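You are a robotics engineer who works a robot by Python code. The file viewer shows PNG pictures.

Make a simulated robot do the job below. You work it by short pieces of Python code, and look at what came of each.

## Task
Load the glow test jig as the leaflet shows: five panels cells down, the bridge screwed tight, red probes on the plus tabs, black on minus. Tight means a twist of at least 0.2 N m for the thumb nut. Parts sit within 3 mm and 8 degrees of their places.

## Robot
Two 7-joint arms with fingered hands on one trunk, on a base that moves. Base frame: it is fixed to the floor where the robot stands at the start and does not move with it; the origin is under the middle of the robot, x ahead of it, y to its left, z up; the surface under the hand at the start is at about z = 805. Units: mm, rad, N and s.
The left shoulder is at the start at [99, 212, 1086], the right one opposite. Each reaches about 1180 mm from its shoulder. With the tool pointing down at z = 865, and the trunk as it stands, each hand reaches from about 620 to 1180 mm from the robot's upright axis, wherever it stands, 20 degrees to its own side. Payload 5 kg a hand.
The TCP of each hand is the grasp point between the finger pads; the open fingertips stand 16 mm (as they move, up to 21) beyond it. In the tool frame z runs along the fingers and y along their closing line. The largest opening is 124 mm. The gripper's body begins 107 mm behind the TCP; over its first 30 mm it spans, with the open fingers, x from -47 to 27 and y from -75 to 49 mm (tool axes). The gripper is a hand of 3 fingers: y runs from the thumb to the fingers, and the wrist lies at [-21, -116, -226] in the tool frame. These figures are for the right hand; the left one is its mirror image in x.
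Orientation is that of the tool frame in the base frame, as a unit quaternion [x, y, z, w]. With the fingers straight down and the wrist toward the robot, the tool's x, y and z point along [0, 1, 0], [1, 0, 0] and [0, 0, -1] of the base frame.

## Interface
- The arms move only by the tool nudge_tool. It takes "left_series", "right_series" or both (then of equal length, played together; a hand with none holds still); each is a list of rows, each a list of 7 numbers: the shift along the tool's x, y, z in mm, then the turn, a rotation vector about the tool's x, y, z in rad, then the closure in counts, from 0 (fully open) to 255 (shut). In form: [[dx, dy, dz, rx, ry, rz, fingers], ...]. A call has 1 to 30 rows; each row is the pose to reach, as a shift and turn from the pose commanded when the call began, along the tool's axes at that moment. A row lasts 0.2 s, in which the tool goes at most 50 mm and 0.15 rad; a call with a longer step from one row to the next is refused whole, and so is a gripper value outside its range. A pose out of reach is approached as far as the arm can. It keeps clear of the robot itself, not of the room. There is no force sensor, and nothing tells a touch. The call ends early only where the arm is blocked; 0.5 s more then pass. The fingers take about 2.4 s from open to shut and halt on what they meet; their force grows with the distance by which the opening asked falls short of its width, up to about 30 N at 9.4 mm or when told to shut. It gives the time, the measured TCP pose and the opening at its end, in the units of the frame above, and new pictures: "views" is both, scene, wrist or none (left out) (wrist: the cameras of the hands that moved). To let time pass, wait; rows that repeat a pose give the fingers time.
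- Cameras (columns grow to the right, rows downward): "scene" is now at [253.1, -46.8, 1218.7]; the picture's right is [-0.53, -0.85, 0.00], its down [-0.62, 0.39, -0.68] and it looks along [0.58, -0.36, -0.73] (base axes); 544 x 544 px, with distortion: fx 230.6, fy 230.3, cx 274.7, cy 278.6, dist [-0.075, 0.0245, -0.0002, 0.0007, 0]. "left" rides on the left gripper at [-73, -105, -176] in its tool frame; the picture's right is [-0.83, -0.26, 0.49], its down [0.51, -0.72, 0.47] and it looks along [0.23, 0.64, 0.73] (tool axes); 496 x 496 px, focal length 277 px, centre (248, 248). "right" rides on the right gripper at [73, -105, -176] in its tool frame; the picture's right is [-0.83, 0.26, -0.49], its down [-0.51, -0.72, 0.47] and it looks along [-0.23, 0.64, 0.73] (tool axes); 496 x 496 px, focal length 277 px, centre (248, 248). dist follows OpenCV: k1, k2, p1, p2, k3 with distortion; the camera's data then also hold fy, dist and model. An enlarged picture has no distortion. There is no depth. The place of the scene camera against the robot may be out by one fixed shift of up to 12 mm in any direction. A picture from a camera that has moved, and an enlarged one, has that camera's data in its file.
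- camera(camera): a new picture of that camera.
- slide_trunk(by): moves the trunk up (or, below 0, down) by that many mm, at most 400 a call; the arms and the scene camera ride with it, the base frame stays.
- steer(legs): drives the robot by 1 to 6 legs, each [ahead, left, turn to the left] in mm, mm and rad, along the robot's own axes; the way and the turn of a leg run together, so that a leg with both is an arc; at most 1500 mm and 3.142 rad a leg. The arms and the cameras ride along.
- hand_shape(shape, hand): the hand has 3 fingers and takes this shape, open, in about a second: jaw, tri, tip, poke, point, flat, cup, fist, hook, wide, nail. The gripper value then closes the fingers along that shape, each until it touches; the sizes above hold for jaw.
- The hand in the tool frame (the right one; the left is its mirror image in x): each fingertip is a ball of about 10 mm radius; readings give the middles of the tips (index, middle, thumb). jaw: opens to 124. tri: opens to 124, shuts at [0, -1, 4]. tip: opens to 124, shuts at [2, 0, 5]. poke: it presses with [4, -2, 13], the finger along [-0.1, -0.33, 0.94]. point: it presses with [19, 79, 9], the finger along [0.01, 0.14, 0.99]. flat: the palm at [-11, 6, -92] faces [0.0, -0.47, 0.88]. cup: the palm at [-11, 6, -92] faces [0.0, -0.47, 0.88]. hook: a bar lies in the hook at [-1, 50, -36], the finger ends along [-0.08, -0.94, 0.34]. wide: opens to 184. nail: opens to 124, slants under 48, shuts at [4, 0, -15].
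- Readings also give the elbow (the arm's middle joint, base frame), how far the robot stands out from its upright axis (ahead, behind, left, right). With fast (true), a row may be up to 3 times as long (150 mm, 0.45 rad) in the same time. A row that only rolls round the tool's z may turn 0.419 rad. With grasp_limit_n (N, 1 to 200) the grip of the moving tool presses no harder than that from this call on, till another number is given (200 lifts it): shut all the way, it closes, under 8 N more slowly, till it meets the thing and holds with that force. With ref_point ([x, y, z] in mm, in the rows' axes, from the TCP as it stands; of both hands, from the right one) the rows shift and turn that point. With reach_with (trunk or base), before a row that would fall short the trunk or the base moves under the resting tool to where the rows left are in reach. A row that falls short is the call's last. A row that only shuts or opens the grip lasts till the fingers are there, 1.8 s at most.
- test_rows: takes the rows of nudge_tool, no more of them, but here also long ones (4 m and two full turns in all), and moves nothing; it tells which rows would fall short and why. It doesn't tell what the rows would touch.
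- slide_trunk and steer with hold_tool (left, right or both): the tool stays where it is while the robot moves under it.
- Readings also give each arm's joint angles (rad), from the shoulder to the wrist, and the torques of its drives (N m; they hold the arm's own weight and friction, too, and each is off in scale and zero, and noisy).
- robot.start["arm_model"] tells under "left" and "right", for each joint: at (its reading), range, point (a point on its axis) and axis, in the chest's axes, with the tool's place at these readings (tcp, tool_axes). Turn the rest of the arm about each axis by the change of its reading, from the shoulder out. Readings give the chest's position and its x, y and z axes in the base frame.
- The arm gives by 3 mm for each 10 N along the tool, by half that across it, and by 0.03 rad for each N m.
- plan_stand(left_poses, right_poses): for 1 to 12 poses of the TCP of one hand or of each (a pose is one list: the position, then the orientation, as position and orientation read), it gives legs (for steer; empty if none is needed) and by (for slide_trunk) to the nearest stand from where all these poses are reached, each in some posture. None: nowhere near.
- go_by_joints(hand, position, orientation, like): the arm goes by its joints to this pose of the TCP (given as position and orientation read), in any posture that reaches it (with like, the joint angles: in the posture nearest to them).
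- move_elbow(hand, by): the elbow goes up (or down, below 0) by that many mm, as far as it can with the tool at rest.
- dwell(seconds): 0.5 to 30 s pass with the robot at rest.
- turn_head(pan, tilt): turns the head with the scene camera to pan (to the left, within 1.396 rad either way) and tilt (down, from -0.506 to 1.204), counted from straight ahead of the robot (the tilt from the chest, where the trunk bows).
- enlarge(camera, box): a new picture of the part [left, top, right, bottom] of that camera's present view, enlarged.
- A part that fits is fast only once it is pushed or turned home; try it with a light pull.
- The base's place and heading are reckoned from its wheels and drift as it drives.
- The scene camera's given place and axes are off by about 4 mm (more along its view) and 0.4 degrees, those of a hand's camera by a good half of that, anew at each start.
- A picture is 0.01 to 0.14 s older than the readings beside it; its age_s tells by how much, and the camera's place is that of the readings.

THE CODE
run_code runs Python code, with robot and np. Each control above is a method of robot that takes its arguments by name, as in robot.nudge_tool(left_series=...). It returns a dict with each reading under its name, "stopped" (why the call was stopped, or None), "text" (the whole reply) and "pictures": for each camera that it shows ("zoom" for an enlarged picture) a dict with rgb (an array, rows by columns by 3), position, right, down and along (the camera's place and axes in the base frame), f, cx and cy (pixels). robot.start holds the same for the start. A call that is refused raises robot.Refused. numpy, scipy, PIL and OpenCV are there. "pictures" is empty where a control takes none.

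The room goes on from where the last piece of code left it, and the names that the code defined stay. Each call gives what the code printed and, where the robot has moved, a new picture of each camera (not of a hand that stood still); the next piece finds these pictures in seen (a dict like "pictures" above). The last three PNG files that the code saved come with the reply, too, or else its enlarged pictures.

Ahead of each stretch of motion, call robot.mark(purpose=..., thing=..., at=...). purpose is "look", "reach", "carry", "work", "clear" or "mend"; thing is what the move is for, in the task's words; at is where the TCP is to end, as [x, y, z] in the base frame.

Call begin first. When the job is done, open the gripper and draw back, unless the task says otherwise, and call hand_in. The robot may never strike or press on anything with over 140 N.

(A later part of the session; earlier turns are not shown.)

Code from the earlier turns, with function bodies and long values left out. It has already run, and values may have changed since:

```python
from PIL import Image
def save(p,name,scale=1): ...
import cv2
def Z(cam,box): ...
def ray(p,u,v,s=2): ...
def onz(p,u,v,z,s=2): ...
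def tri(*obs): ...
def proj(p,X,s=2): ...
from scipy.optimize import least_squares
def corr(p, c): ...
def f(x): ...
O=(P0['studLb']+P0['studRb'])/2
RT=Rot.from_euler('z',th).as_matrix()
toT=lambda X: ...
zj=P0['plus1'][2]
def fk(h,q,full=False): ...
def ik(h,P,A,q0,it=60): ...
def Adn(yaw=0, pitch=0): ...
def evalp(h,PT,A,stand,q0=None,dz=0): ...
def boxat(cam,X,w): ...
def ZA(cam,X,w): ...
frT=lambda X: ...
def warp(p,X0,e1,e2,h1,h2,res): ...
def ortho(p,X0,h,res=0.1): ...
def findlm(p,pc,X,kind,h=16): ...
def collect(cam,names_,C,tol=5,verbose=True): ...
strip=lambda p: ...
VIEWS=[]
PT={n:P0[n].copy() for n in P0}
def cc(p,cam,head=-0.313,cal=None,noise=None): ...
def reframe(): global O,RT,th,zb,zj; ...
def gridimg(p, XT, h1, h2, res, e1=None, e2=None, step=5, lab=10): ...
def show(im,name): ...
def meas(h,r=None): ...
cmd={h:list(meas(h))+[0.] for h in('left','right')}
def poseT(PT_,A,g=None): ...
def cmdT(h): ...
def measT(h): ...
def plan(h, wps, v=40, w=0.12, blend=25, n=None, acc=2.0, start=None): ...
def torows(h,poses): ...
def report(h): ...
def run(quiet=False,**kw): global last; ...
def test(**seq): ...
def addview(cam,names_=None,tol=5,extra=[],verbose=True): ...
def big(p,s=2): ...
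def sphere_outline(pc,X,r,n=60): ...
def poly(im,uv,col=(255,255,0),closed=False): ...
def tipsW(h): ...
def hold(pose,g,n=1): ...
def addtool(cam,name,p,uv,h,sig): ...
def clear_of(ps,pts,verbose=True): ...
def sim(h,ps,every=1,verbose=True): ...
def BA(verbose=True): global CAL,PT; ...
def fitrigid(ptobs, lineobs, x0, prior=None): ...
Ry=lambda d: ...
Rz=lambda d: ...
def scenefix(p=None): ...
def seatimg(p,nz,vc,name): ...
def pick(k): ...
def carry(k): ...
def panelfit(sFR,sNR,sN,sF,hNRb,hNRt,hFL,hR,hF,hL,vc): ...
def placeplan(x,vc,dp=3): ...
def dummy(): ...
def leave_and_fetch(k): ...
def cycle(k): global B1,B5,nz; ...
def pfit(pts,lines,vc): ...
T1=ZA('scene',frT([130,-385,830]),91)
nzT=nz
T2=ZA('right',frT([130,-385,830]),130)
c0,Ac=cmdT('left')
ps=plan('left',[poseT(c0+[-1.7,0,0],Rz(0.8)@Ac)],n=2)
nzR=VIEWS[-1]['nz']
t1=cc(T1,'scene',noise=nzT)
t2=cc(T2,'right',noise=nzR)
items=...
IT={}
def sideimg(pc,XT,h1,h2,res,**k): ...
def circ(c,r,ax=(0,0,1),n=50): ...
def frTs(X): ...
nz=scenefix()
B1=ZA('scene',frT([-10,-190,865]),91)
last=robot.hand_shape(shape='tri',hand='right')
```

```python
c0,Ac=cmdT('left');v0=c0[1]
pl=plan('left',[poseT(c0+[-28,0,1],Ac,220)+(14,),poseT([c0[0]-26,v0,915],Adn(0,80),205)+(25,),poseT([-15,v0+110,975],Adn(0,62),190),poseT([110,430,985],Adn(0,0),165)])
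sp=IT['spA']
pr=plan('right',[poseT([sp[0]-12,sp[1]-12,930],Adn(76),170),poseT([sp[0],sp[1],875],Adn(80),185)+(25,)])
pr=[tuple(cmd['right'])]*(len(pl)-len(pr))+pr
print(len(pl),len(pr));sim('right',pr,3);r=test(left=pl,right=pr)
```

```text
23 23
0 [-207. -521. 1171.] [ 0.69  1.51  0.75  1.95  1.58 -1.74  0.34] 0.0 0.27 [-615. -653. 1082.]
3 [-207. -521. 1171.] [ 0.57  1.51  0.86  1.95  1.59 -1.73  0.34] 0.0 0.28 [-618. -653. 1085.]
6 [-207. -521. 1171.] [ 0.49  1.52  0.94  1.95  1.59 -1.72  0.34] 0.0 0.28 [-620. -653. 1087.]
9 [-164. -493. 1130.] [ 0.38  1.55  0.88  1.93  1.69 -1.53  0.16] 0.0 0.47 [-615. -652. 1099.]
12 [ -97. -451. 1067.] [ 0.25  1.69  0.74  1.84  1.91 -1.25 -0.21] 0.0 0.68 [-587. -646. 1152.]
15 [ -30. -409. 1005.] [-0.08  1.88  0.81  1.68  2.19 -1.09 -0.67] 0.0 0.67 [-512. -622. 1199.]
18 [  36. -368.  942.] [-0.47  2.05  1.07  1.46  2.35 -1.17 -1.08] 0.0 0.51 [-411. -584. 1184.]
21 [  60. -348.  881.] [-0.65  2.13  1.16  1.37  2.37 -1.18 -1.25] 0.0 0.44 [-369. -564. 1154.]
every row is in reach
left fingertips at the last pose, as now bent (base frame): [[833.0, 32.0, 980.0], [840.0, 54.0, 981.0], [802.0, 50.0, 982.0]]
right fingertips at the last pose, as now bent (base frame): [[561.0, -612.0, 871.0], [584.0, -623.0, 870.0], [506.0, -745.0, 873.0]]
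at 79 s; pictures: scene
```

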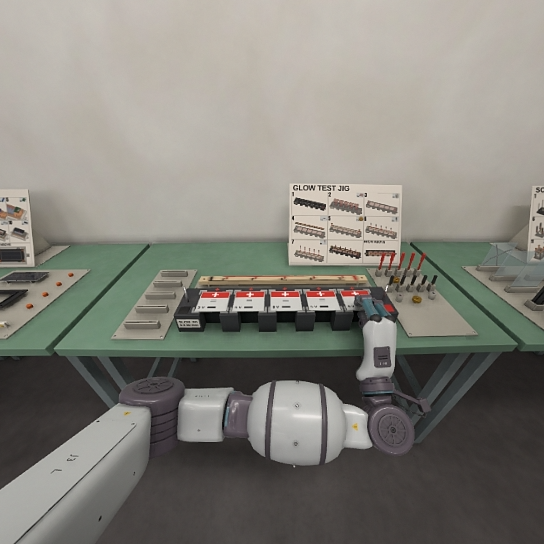

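```python
run(left=pl,right=pr);print(last['right_fingertips'],toT(last['right_elbow']))
addview('right');addview('scene',verbose=False);addview('left',verbose=False);BA();reframe()
B1=ZA('scene',frT([61,-347,860]),91);B2=ZA('right',frT([61,-347,845]),140)
b1=cc(B1,'scene',noise=VIEWS[-2]['nz']);b2=cc(B2,'right',noise=VIEWS[-3]['nz'])
for pc,nm in((b1,'a.png'),(b2,'b.png')):
    im=big(pc)
    for X in tipsW('right'): poly(im,sphere_outline(pc,X,10))
    show(im,nm)
```

```text
left at [109.9  430.34 984.4 ] err [-0.1   0.34 -0.6 ] rot err mrad [ 3.23 -2.36 -3.79] gap 43.8 g 165 q [ 1.82  0.96 -0.75  1.66  1.05 -1.52  0.48]
right at [  63.38 -347.96  875.1 ] err [ 1.78 -0.83  0.1 ] rot err mrad [-1.86 -2.13  1.  ] gap 34.0 g 185 q [-0.47  2.2   0.84  1.36  2.58 -1.1  -1.38]
[[13.0, 26.2, 5.6], [-12.3, 26.7, 4.5], [-0.7, -27.8, 4.4]] [-357.14 -542.64 1203.6 ]
right r3 [ 2.54  4.29 -0.  ] 21.7
right plus4 [ 2.31  4.31 -0.  ] 62.9
right r4 [ 2.12  4.45 -0.  ] 15.5
right plus5 [ 2.21  4.16 -0.  ] 61.4
right sq [1.85 4.04 0.  ] 686.2
chi2 99.9 worst (np.float64(2.9), 'fv', 1, 30)
scene [ 3.77  0.91 -2.32  3.3   2.3   6.23] sd [1.55 1.97 2.15 1.37 1.14 0.81]
left [-2.11  2.69  0.29  1.27  0.13  1.24] sd [0.74 0.63 0.52 1.18 1.28 1.04]
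right [-1.58 -0.71  5.62  0.1   1.62  3.06] sd [0.63 0.67 0.75 1.25 1.24 1.18]
shift [-1.64  0.04  7.68] sd plus3 [0.5  0.65 0.55]
theta -17.614 O [ 585.32 -328.72    0.  ] zj 859.37 zb 826.07 pitch 95.01
at 84 s; pictures: scene, right, left, a.png, b.png
```

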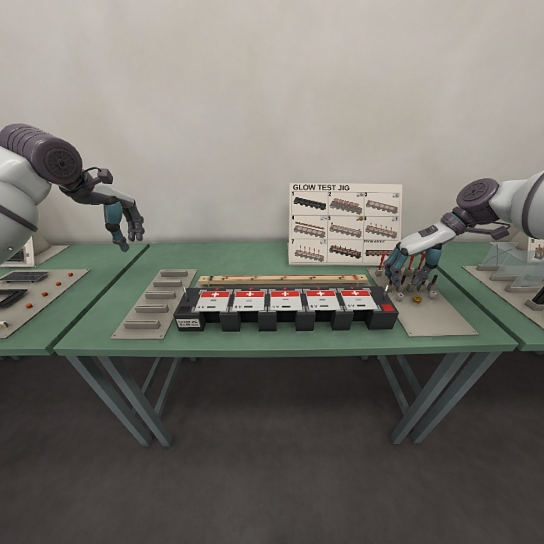

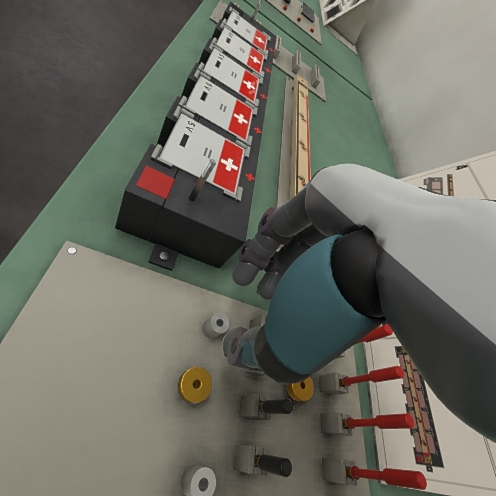

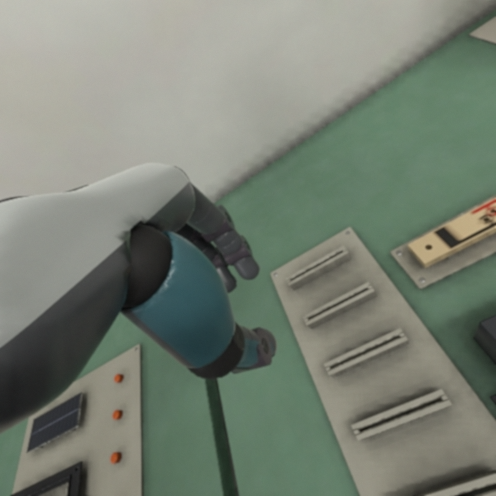

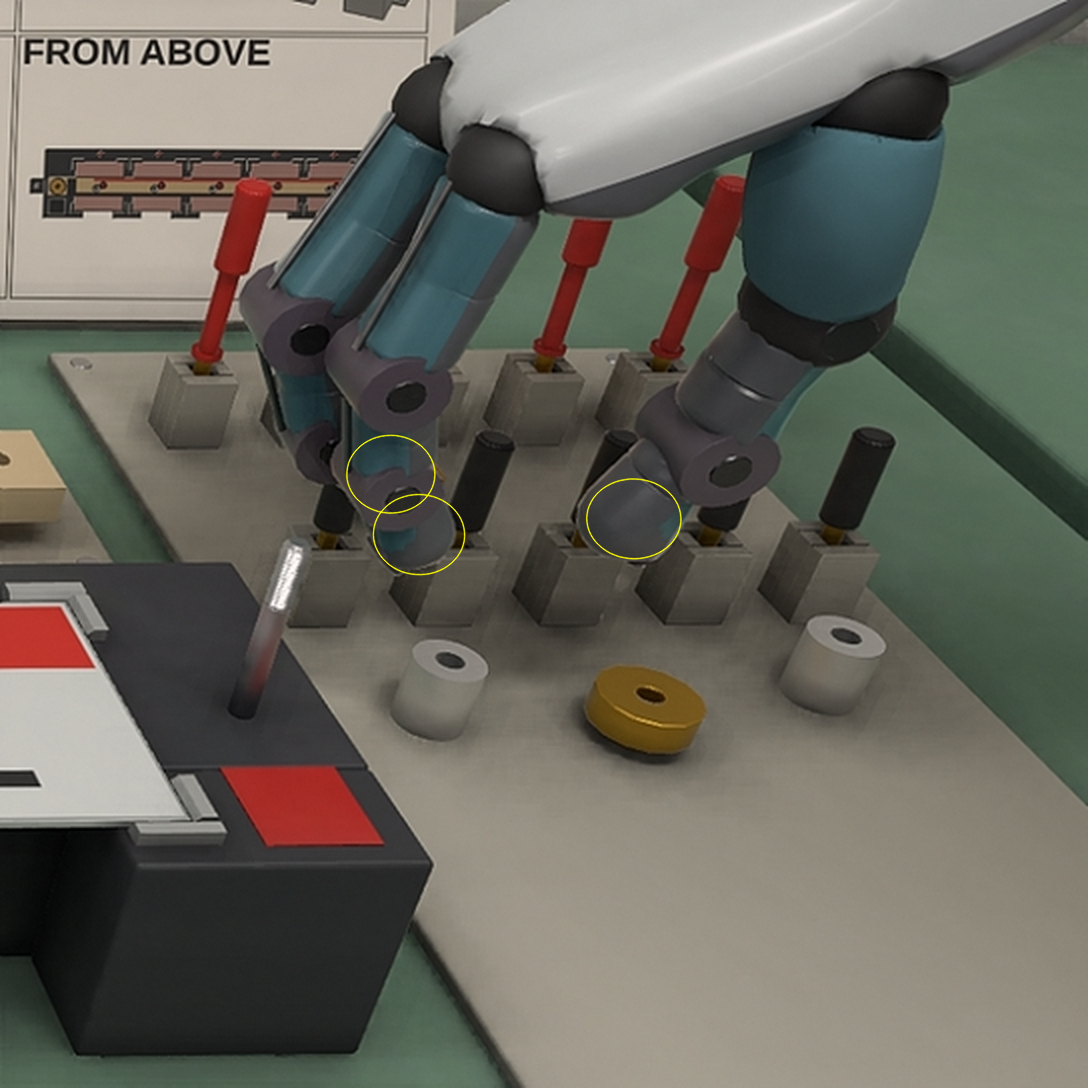

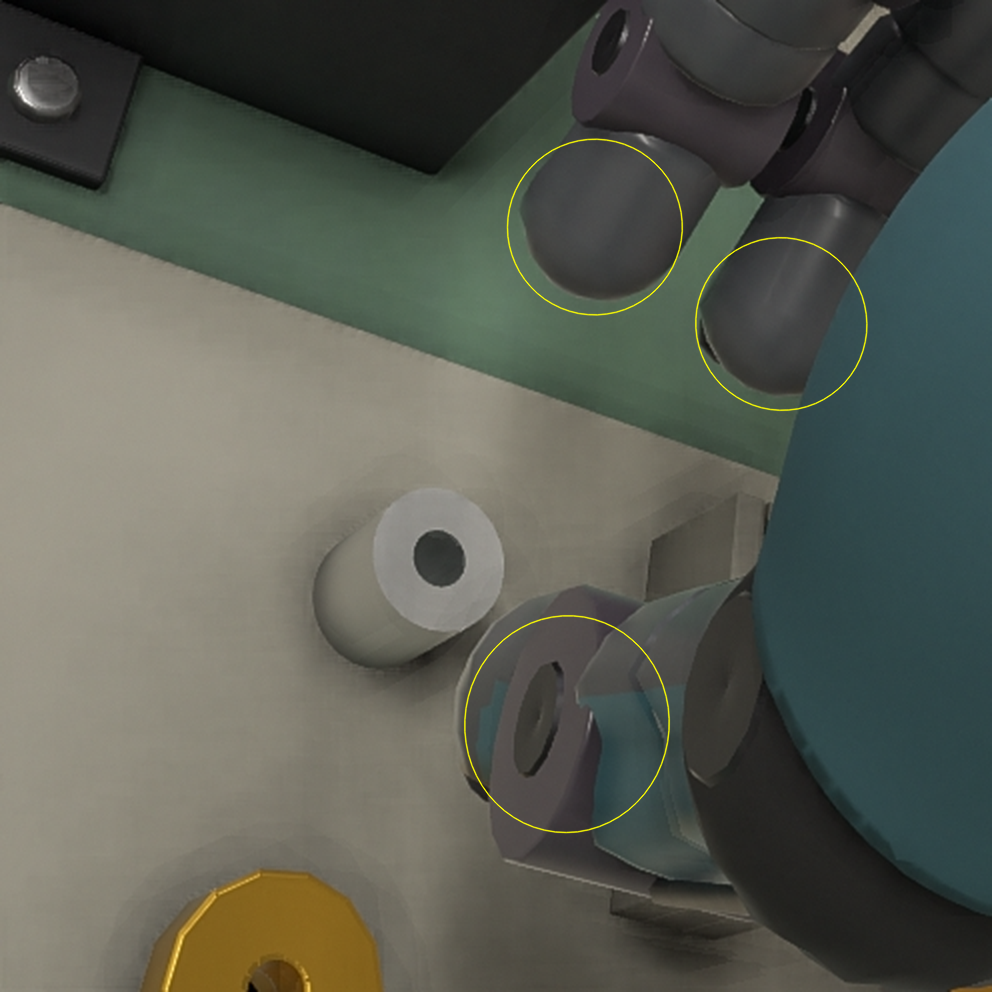

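```python
X,e=tri((b1,450,660),(b2,439,558));print(toT(X),e);spA=toT(X)
t1=cc(T1,'scene',noise=nzT);t2=cc(T2,'right',noise=VIEWS[-4]['nz'])
for n,(a,b) in items.items():
    X,e=tri((t1,)+a,(t2,)+b);IT[n]=toT(X)
print(IT['spA'],IT['spB'],IT['nutA'],IT['nutB'])
print(cmdT('right')[0],measT('right')[0],VIEWS[-3]['nz'])
A=Adn(80);tg=spA-A@[0,1.6,0];tg[2]=824
bias=(measT('right')[0]-cmdT('right')[0])*0.5
robot.mark(purpose='reach',thing='first spacer',at=list(frT(tg)))
ps=plan('right',[poseT(tg-bias,A,190)],v=20)
run(right=ps+hold(ps[-1],255,2),grasp_limit_n=12);print(last['right_fingertips'])
B1=ZA('scene',frT([61,-347,830]),91);B2=ZA('right',frT([61,-347,820]),110);save(B1,'a.png',2);save(B2,'b.png',2)
```

```text
[  61.68 -347.06  824.3 ] [0.15 0.15]
[  61.41 -347.08  824.31] [  70.4  -456.41  824.01] [  54.38 -398.06  817.64] [ 158.49 -379.03  818.25]
[  62.1  -349.45  875.  ] [  63.87 -350.28  875.1 ] [-0.23  0.41 -0.17 -0.   -0.   -0.  ]
right at [  61.28 -348.38  823.4 ] err [ 0.76 -0.15 -0.55] rot err mrad [-1.86 -2.13  1.22] gap 9.8 g 255 q [-0.56  2.19  0.88  1.36  2.55 -1.04 -1.41]
[[11.4, 11.3, 5.1], [-12.5, 13.1, 3.4], [2.3, -14.3, 3.2]]
at 88 s; pictures: scene, right, a.png, b.png
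```

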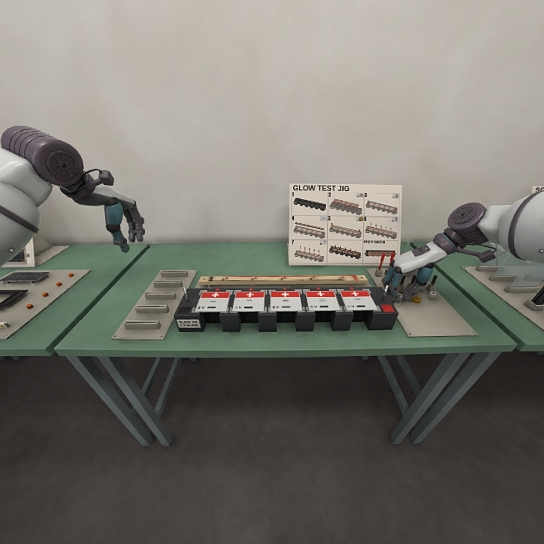

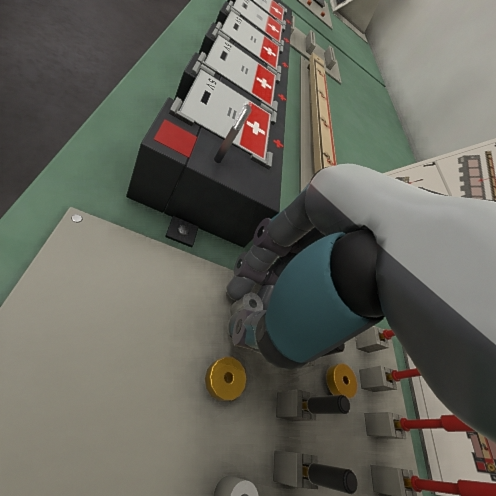

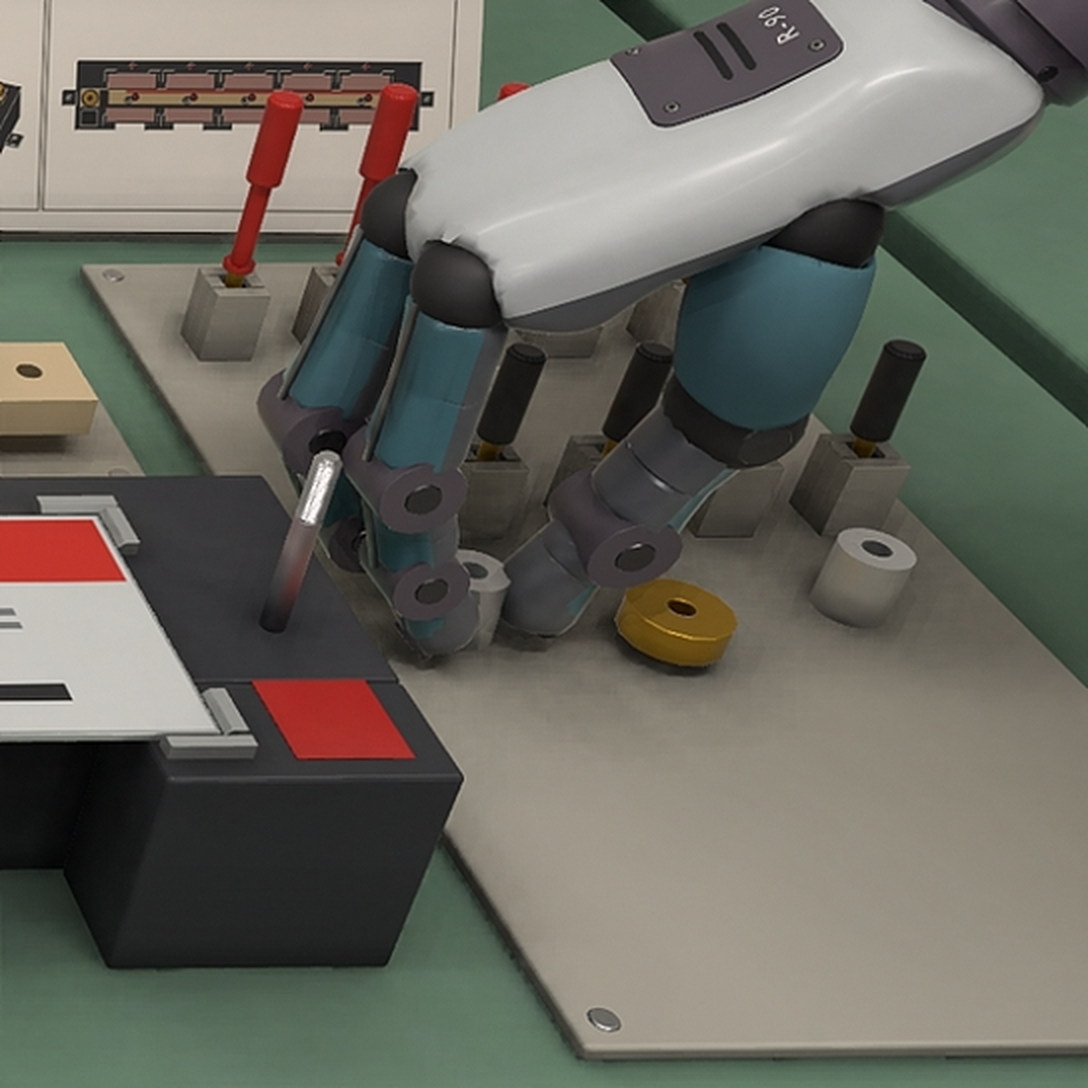

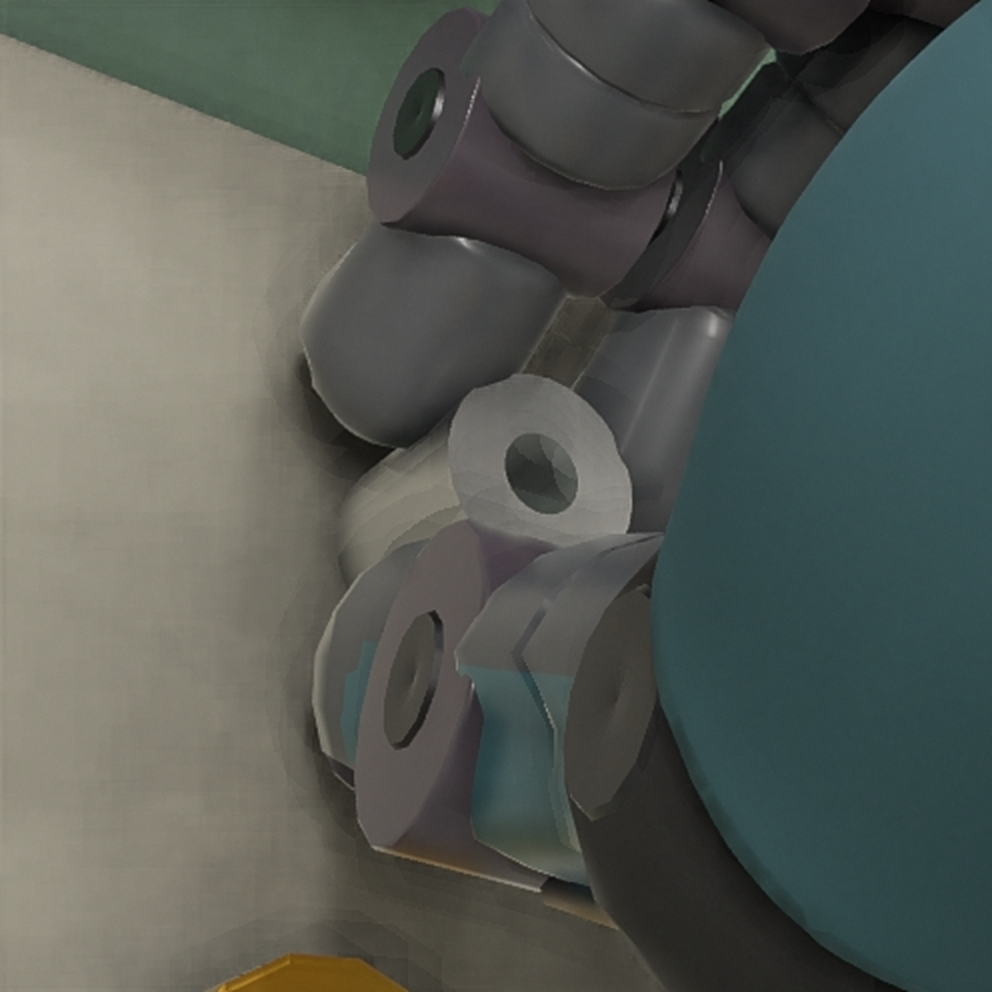

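```python
print(toT(PT['studLb']),toT(PT['studLt']),toT(PT['studRb']))
STL=np.array([0,258.5,909.3]);STR=np.array([0,-258.5,909.3])
c0,Ac=cmdT('right');A=Adn(70)
ps=plan('right',[poseT(c0+[0,0,25],Ac)+(15,),poseT([55,-340,930],Ac),poseT([35,-230,962],Adn(78)),poseT([0,235,958],A),poseT(STL-A@[0,1.0,0]+[0,0,26.5],A)+(15,)],v=45)
print(len(ps));sim('right',ps,4);r=test(right=ps)
if 'every row' in r['text']:
    robot.mark(purpose='carry',thing='first spacer',at=list(frT([0,258,880])))
    run(right=ps);print(last['right_fingertips'],toT(last['right_elbow']))
    B1=ZA('scene',frT([0,258,915]),91);B2=ZA('right',frT([0,258,915]),110);save(B1,'a.png',2);save(B2,'b.png',2)
```

```text
[ -0.25 258.59 859.53] [ -0.07 257.77 907.85] [   0.04 -258.64  859.32]
21
0 [  61. -348.  828.] [-0.64  2.15  1.03  1.36  2.44 -1.09 -1.34] 0.0 0.41 [-360. -559. 1153.]
4 [  51. -319.  932.] [-0.58  2.13  1.18  1.43  2.35 -1.21 -1.14] 0.0 0.43 [-372. -564. 1173.]
8 [  29. -152.  961.] [-0.56  2.25  1.25  1.65  2.23 -1.03 -0.76] 0.0 0.32 [-335. -530. 1196.]
12 [ 16.  23. 960.] [-0.61  2.47  1.33  1.71  2.04 -0.89 -0.36] 0.0 0.09 [-263. -447. 1205.]
16 [  3. 199. 958.] [-0.71  2.57  1.48  1.67  1.76 -0.9   0.02] 176.2 0.0 [-231. -408. 1177.]
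20 [ -0. 258. 936.] [-0.76  2.57  1.5   1.66  1.65 -0.9   0.14] 269.9 0.0 [-227. -408. 1157.]
right hand would fall short: row 15, 16, 17, 18, 19, 20, 21 (row 15: joint 2 at its end (1 is at the shoulder); short by 24.0 mm and 0.0 rad; another posture of the arm reaches the last pose; with reach_with the robot looks for a place from which the rows are in reach)
right fingertips at the last pose, as now bent (base frame): [[659.0, -66.0, 931.0], [679.0, -80.0, 932.0], [652.0, -94.0, 933.0]]
at 88 s; pictures: scene
```

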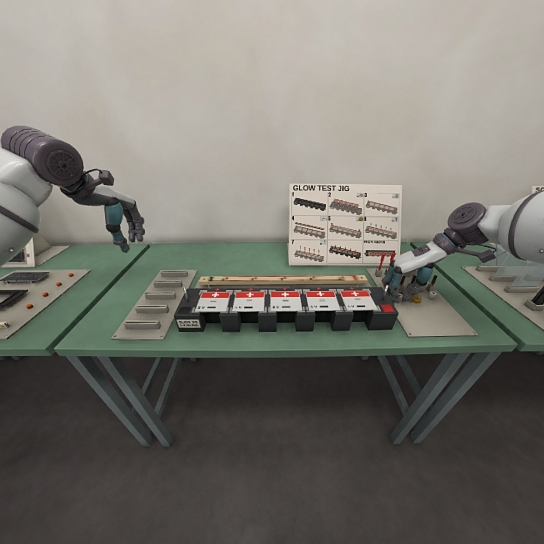

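```python
c0,Ac=cmdT('right');A=Ac
ps=plan('right',[poseT(c0+[0,0,25],Ac)+(15,),poseT([55,-338,935],Ac),poseT([10,-275,950],A),poseT(STR-A@[0,1.0,0]+[0,0,26.5],A)+(15,)],v=35)
print(len(ps));r=test(right=ps)
if 'every row' in r['text']:
    robot.mark(purpose='carry',thing='first spacer',at=list(frT([0,-258,880])))
    run(right=ps);print(last['right_fingertips'],toT(last['right_elbow']))
    B1=ZA('scene',frT([0,-258,915]),91);B2=ZA('right',frT([0,-258,910]),110);save(B1,'a.png',2);save(B2,'b.png',2)
```

```text
10
every row is in reach
right fingertips at the last pose, as now bent (base frame): [[501.0, -560.0, 930.0], [523.0, -570.0, 931.0], [499.0, -588.0, 932.0]]
right at [  -0.38 -258.94  936.7 ] err [-0.2   0.55  0.9 ] rot err mrad [-1.86 -2.13  1.22] gap 8.5 g 255 q [-0.32  2.15  0.87  1.66  2.46 -1.02 -1.1 ]
[[11.4, 11.3, 5.1], [-12.8, 10.7, 3.8], [-0.7, -13.9, 2.6]] [-396.43 -559.37 1232.6 ]
at 90 s; pictures: scene, right, a.png, b.png
```

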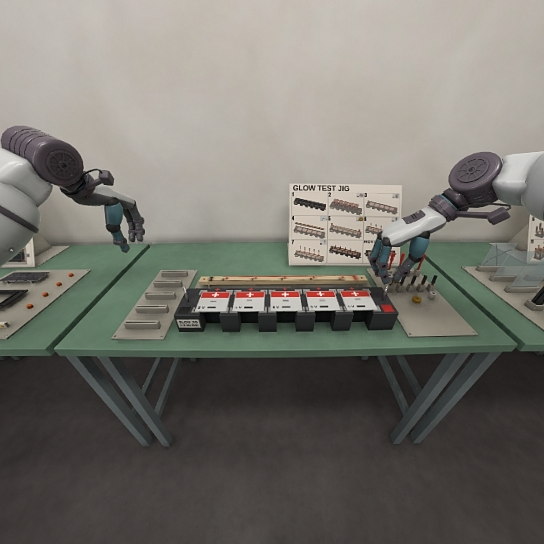

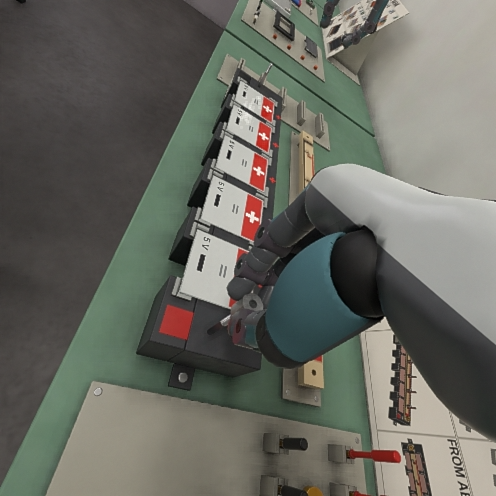

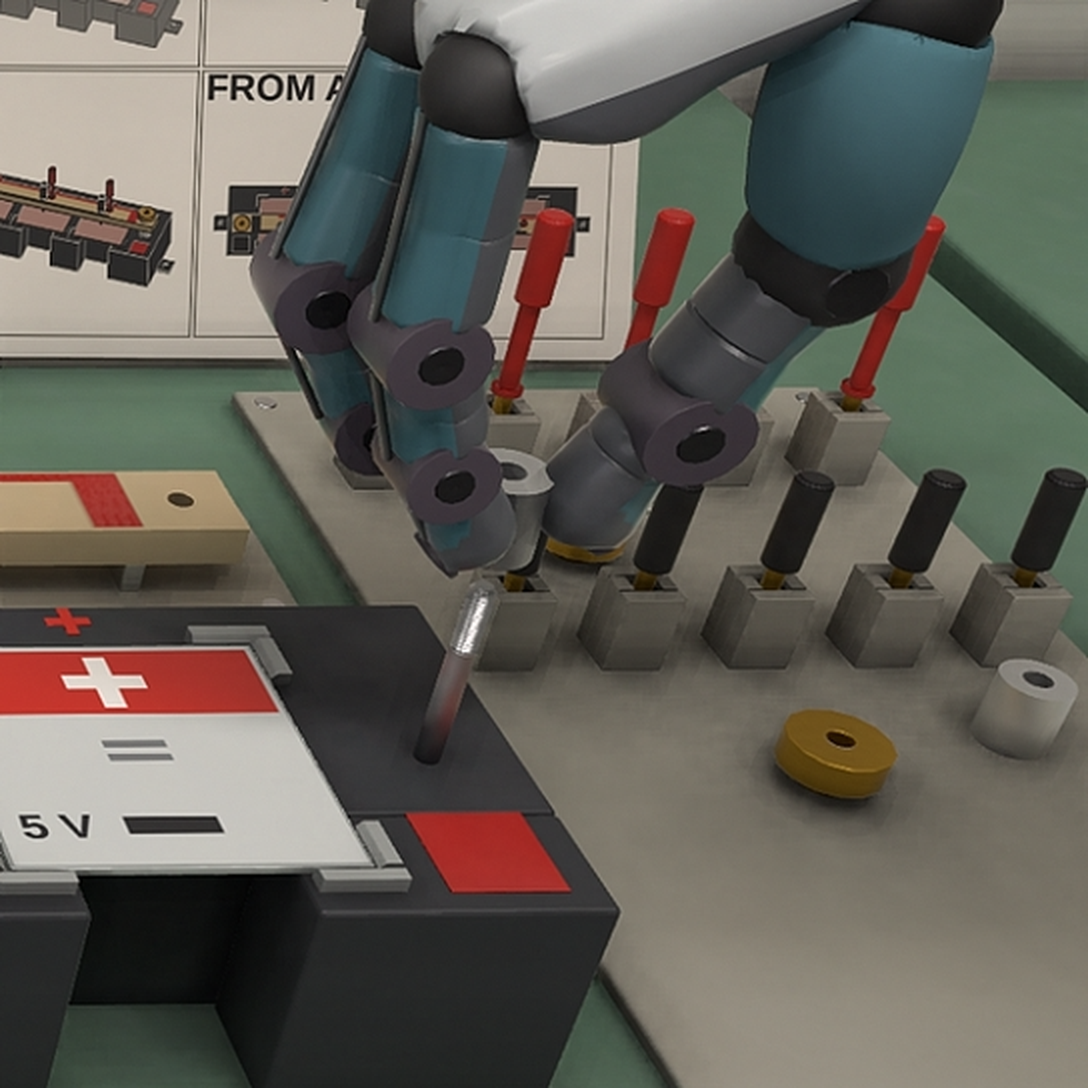

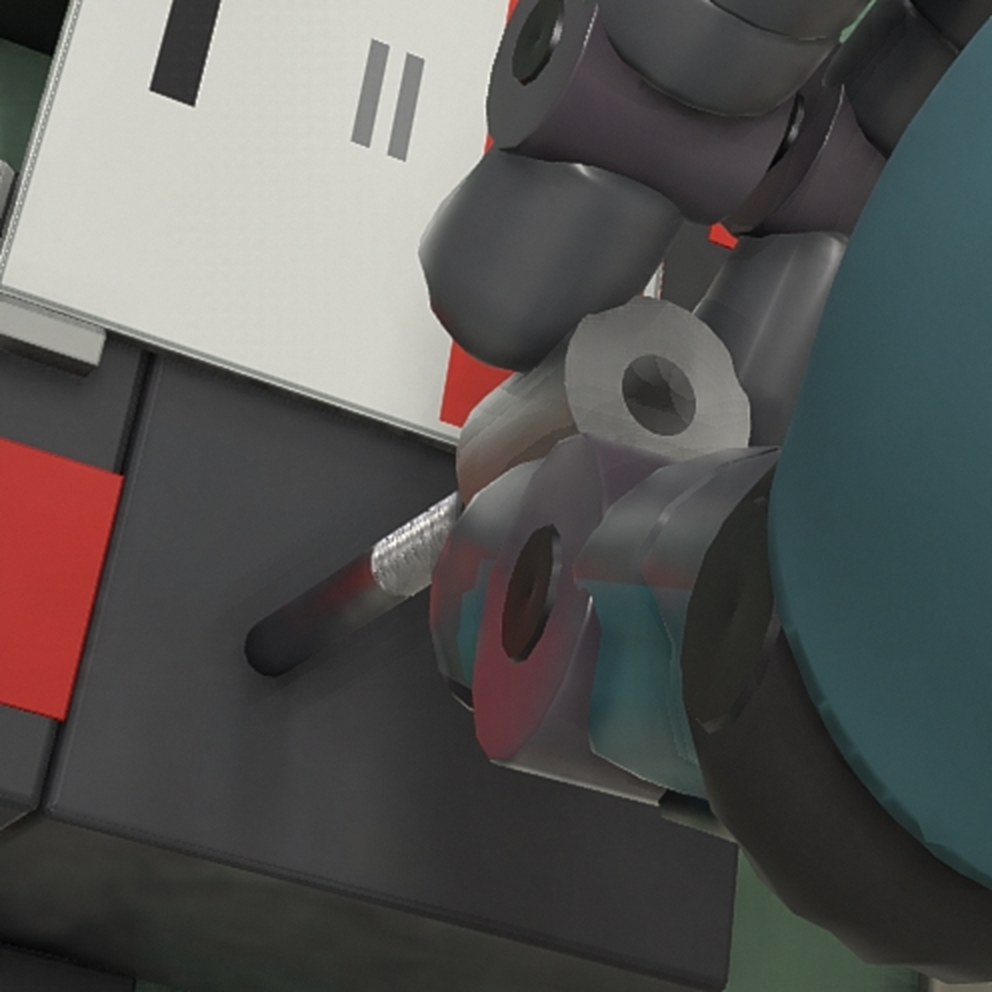

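```python
def camfix(cam,extra=[],names_=None,tol=4):
    addview(cam,names_,verbose=False,tol=tol,extra=extra);v=VIEWS.pop()
    if not v['obs']: print(cam,'no landmarks');return np.zeros(6)
    def f(nz):
        q=cc(v['obs'][0][1],cam,noise=nz);r=[]
        for n,pp,uv,sg in v['obs']:
            X=PT[n]-q['position'];z=X@q['along'];r+=[(X@q['right']/z-(uv[0]/2-pp['cx'])/pp['f'])/sg,(X@q['down']/z-(uv[1]/2-pp['cy'])/pp['f'])/sg]
        return np.r_[r,nz/np.array([.5,.5,.5,.0012,.0012,.0012])]
    s=least_squares(f,np.zeros(6),x_scale=[1,1,1,.002,.002,.002],loss='soft_l1');print(cam,len(v['obs']),'lm; nz',s.x*[1,1,1,1e3,1e3,1e3],'max res',np.abs(s.fun).max().round(1));return s.x
def cyl(im,pc,top,bot,r,col=(255,255,0),ends=True):
    top=np.array(top,float);bot=np.array(bot,float);ax=(top-bot)/np.linalg.norm(top-bot)
    if ends:
        for c in(top,bot): poly(im,proj(pc,frTs(circ(c,r,ax))),col)
    d=toT(pc['position'])-top;d-=ax*(d@ax);D=np.linalg.norm(d);d/=D;s=np.cross(ax,d)
    for sg in(1,-1):
        o=r*(d*r/D+sg*s*np.sqrt(1-(r/D)**2));poly(im,proj(pc,frTs([top+o,bot+o])),col)
def crop(im,c,h,name,s=2):
    c=np.array(c).round().astype(int);l=int(np.clip(c[0]-h,0,im.shape[1]-2*h));t=int(np.clip(c[1]-h,0,im.shape[0]-2*h))
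    Image.fromarray(im[t:t+2*h,l:l+2*h]).resize((int(2*h*s),)*2,Image.LANCZOS).save(name);print(name,'origin',l,t,'scale',s)
ns=camfix('scene');nr=camfix('right')
b1=cc(B1,'scene',noise=ns);b2=cc(B2,'right',noise=nr)
X,e=tri((b1,508,471),(b2,659,395));top=toT(X);print('spacer top',top,e)
print('stud base',toT(tri((b1,428,756),(b2,273,648))[0]),toT(onz(b2,273,648,zj)),'top',toT(onz(b1,485,587,909.3)))
for pc,nm in((b1,'a.png'),(b2,'b.png')):
    im=big(pc);cyl(im,pc,top,top-[0,0,20],8.75);cyl(im,pc,[0,-258.5,908],[0,-258.5,zj],2.9,(0,255,0))
    crop(im,proj(pc,frT([0,-258.5,905])),260,nm)
```

```text
scene 13 lm; nz [-0.18  0.17  0.11 -0.48 -0.41 -0.29] max res 0.4
right 7 lm; nz [ 1.18  0.88 -0.82 -0.26 -1.69 -1.07] max res 2.4
spacer top [   1.21 -255.76  937.22] [0.14 0.14]
stud base [  -0.48 -258.16  859.53] [  -0.26 -257.97  859.37] top [  -2.66 -256.82  909.3 ]
a.png origin 222 336 scale 2
b.png origin 209 271 scale 2
at 90 s; pictures: a.png, b.png
```

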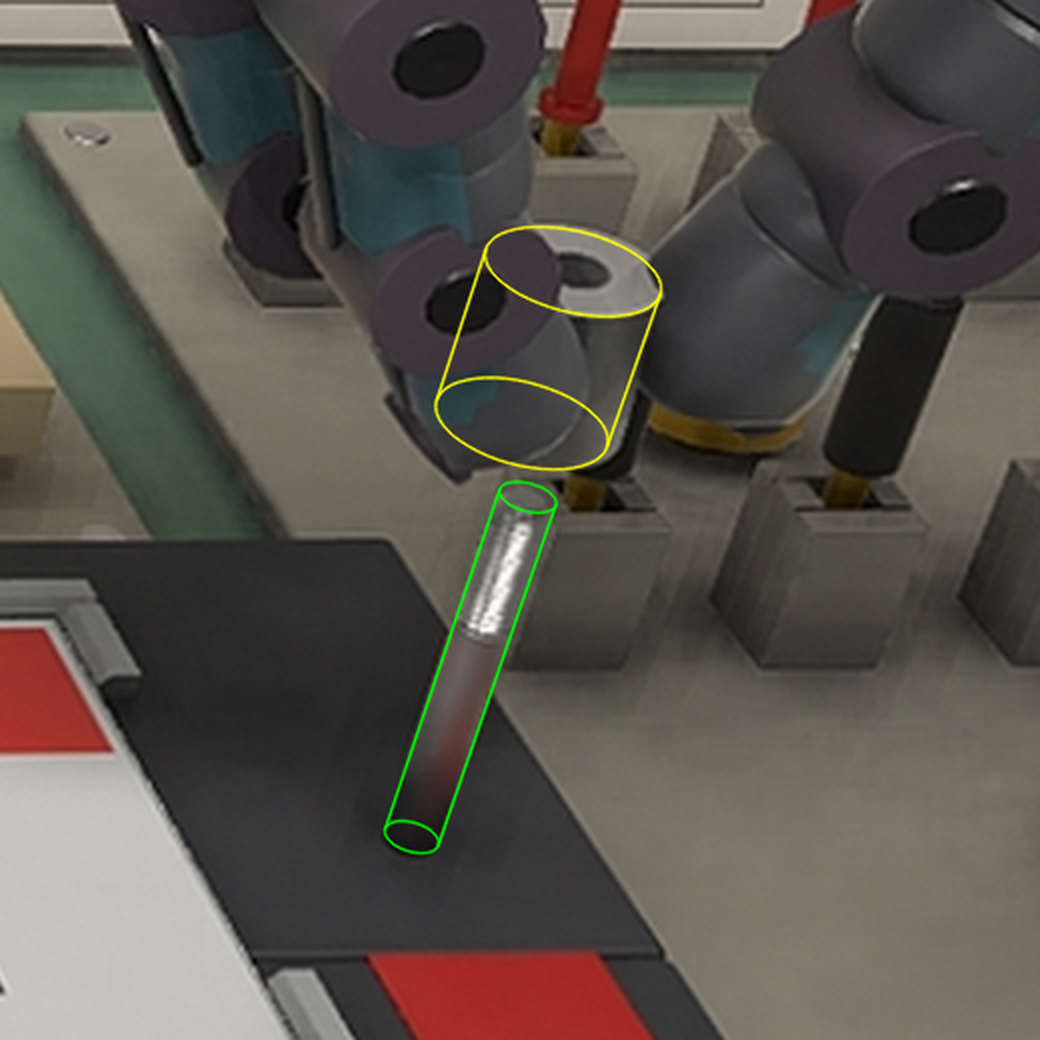

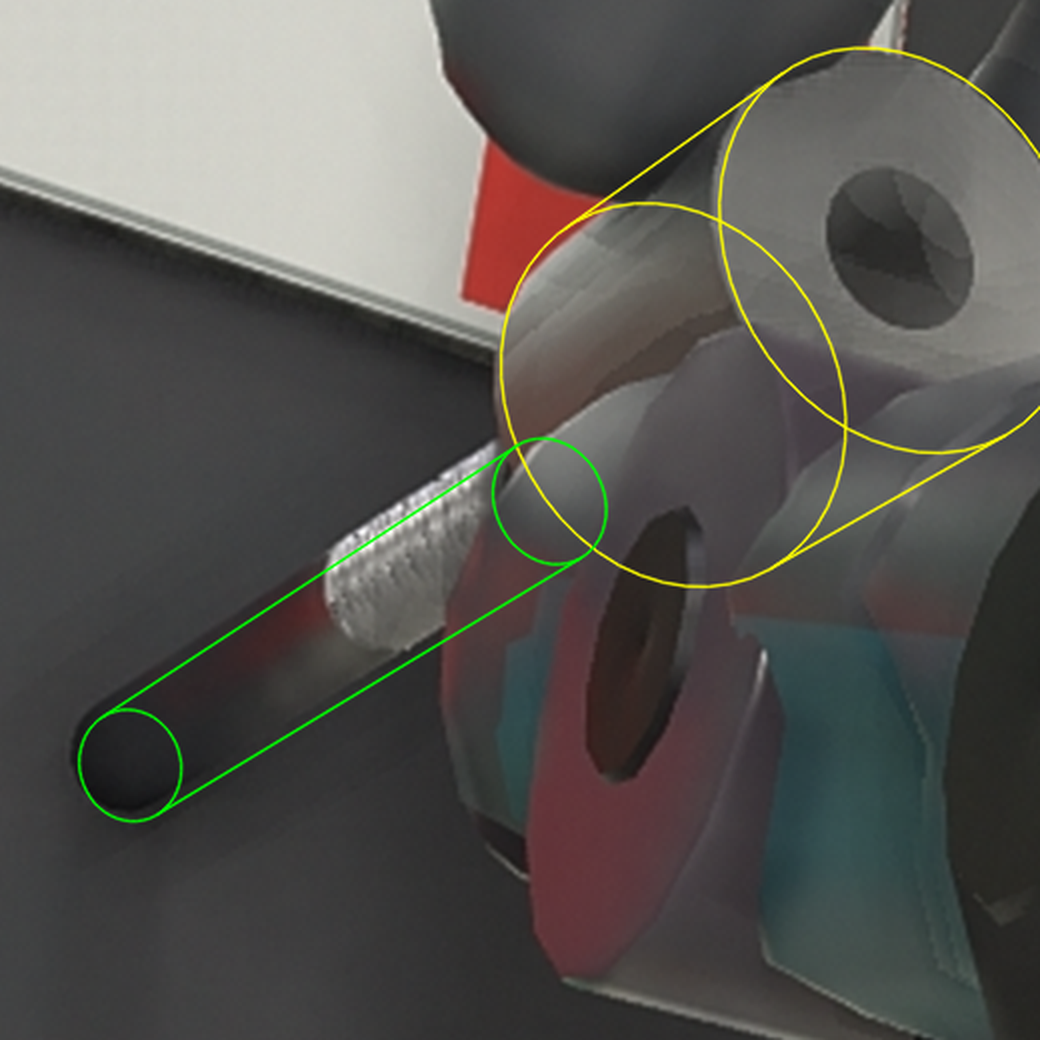

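```python
STL=np.array([-0.1,258.0,909.3]);STR=np.array([-0.1,-258.0,909.3])
c0,Ac=cmdT('right');d=STR-top;d[2]=-6.3
run(right=plan('right',[poseT(c0+d,Ac)],n=3))
B1=ZA('scene',frT([0,-258,915]),91);B2=ZA('right',frT([0,-258,910]),110)
ns=camfix('scene');nr=camfix('right');b1=cc(B1,'scene',noise=ns);b2=cc(B2,'right',noise=nr)
top=top+d
for pc,nm in((b1,'a.png'),(b2,'b.png')):
    im=big(pc);cyl(im,pc,top,top-[0,0,20],8.75);cyl(im,pc,STR-[0,0,1],STR-[0,0,50],2.9,(0,255,0));poly(im,proj(pc,frTs(circ(top,3.5))))
    crop(im,proj(pc,frT([0,-258.5,912])),260,nm)
```

```text
right at [  -1.15 -261.81  929.4 ] err [ 0.33 -0.08 -0.1 ] rot err mrad [-1.86 -2.13  1.22] gap 7.8 g 255 q [-0.31  2.15  0.84  1.66  2.47 -1.   -1.11]
scene 13 lm; nz [-0.15  0.2   0.07 -0.35 -0.46 -0.18] max res 0.4
right 7 lm; nz [ 1.47  1.5  -0.11  0.31 -0.37 -0.72] max res 3.0
a.png origin 233 319 scale 2
b.png origin 244 239 scale 2
at 91 s; pictures: scene, right, a.png, b.png
```

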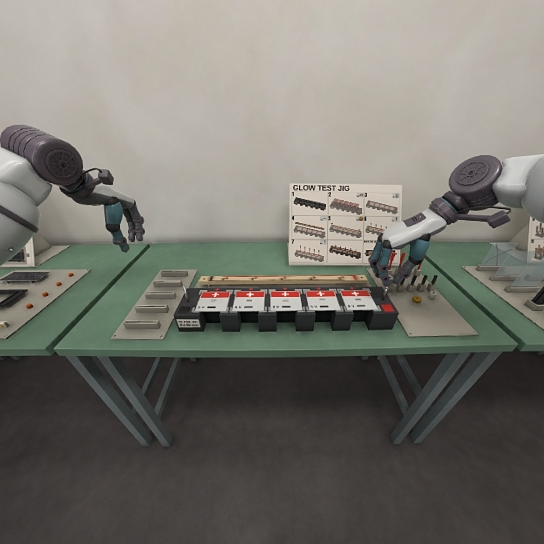

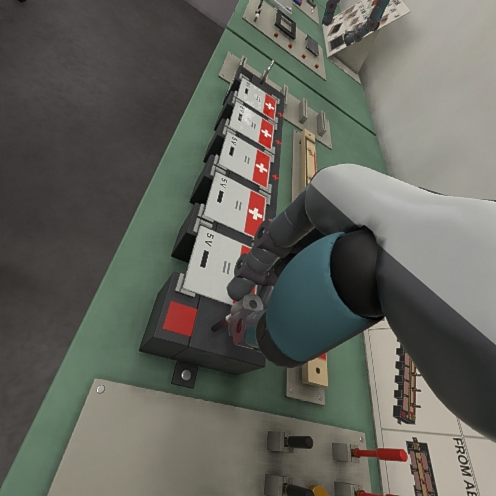

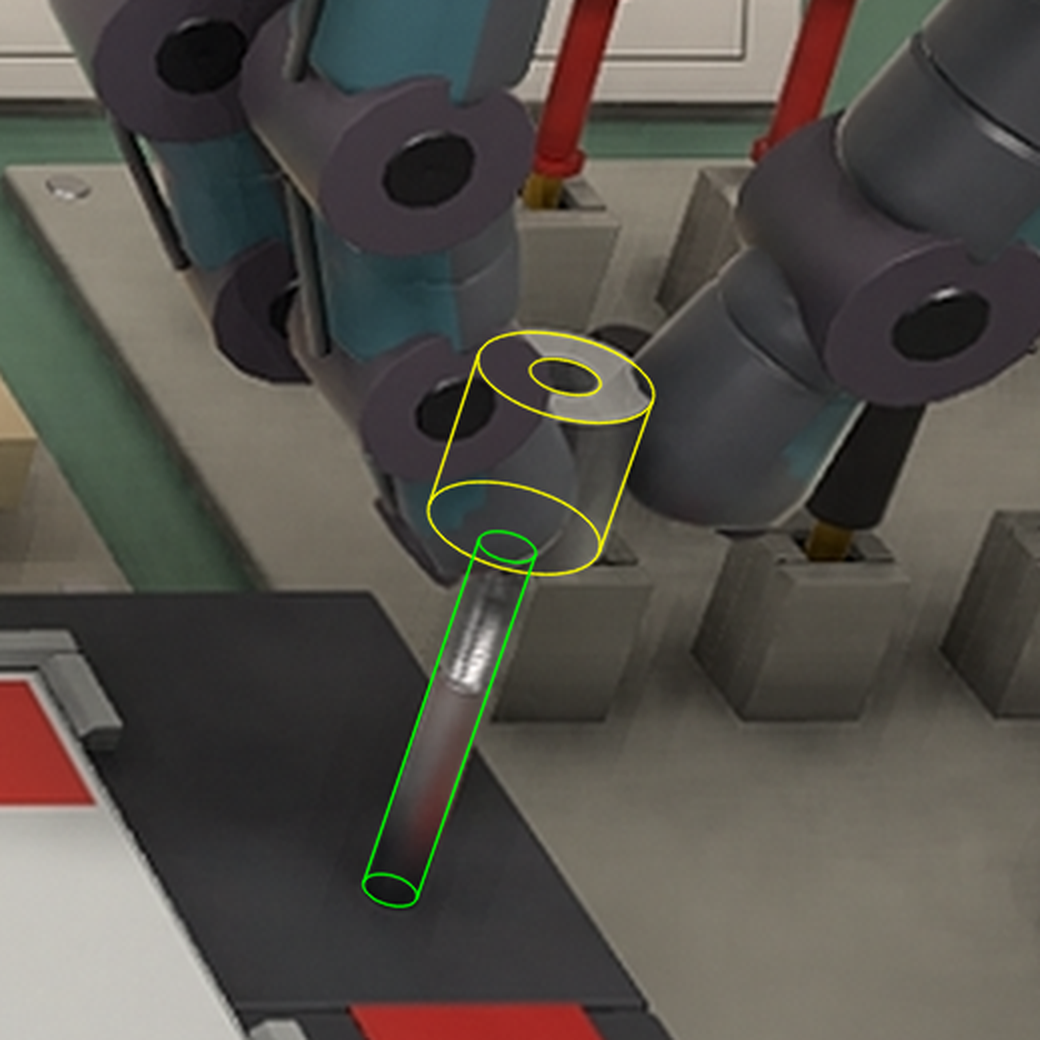

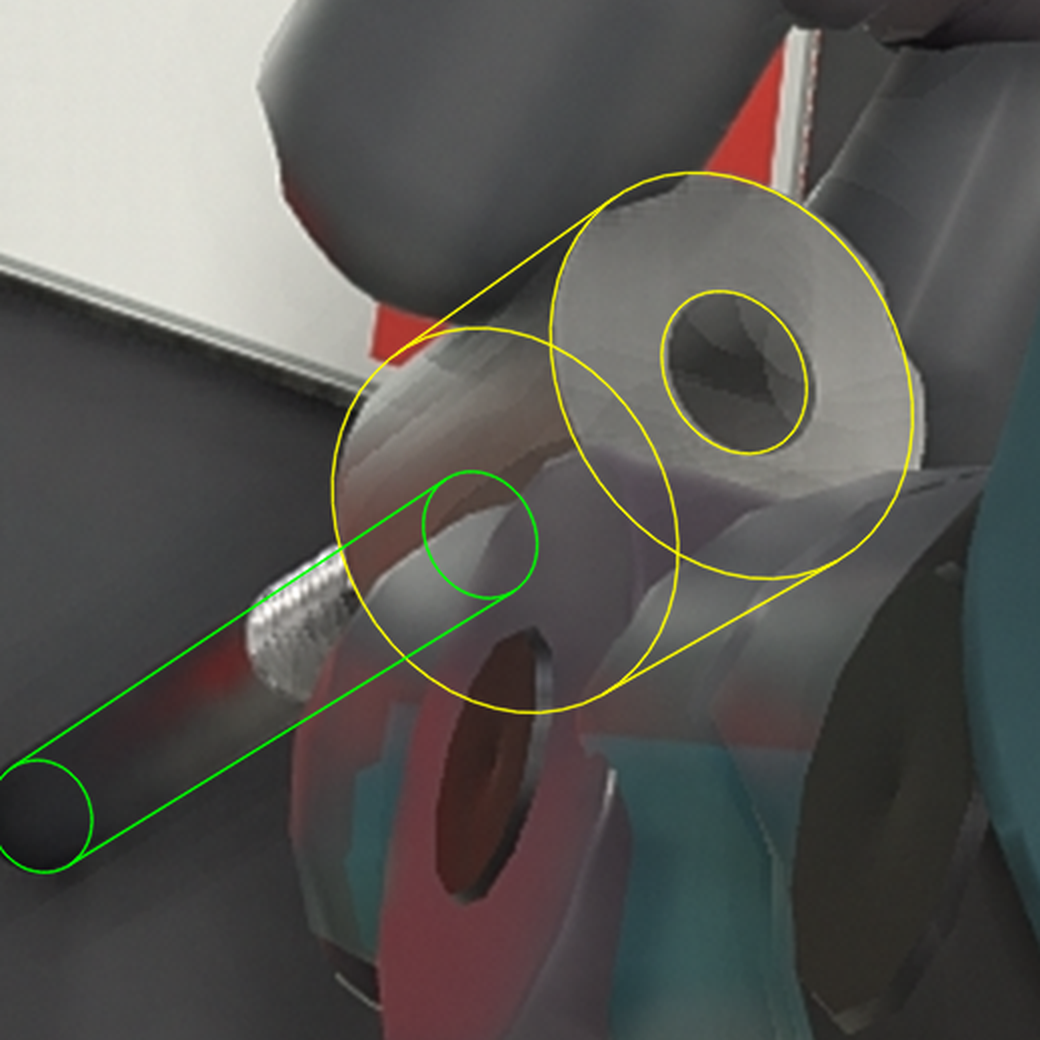

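```python
def shift_between(im0,im1,c,h=30,s=60):
    c=np.round(c).astype(int);g0=im0.astype(np.float32).mean(2);g1=im1.astype(np.float32).mean(2)
    t=g0[c[1]-h:c[1]+h,c[0]-h:c[0]+h];l=max(0,c[0]-h-s);tp=max(0,c[1]-h-s);w=g1[tp:c[1]+h+s,l:c[0]+h+s]
    m=cv2.matchTemplate(w,t,cv2.TM_CCOEFF_NORMED);_,mx,_,loc=cv2.minMaxLoc(m)
    return np.array([l+loc[0]+h-c[0],tp+loc[1]+h-c[1]]),round(mx,2)
HB=[195,250,305,360]
def slide_on(top,zend):
    H0=Z('right',HB);c=proj(cc(H0,'right'),frT(top),1)
    c0,Ac=cmdT('right')
    run(right=plan('right',[poseT(c0+[0,0,-8],Ac)],v=4,acc=1))
    H1=Z('right',HB);s,q=shift_between(H0['rgb'],H1['rgb'],c,34);print('shift px',s,q)
    if np.linalg.norm(s)>7: save(H0,'a.png',2);save(H1,'b.png',2);return False
    run(right=plan('right',[poseT(c0+[0,0,zend-top[2]],Ac)],v=9))
    H1=Z('right',HB);print('shift px',shift_between(H0['rgb'],H1['rgb'],c,34));save(H1,'b.png',2);return True
ok=slide_on(top,zj+20+0.8)
B1=ZA('scene',frT([0,-258,885]),91);save(B1,'a.png',2)
```

```text
right at [  -1.78 -261.8   919.8 ] err [-0.3  -0.07 -1.7 ] rot err mrad [0.   0.   1.22] gap 7.7 g 255 q [-0.33  2.15  0.84  1.66  2.47 -1.   -1.12]
shift px [ 0 -1] 0.97
right at [  -1.36 -263.13  878.6 ] err [ 0.13 -1.4  -0.15] rot err mrad [0.   0.   1.22] gap 7.7 g 255 q [-0.38  2.15  0.83  1.67  2.46 -0.94 -1.15]
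shift px (array([-60, -15]), 0.56)
at 94 s; pictures: scene, right, b.png, a.png
```

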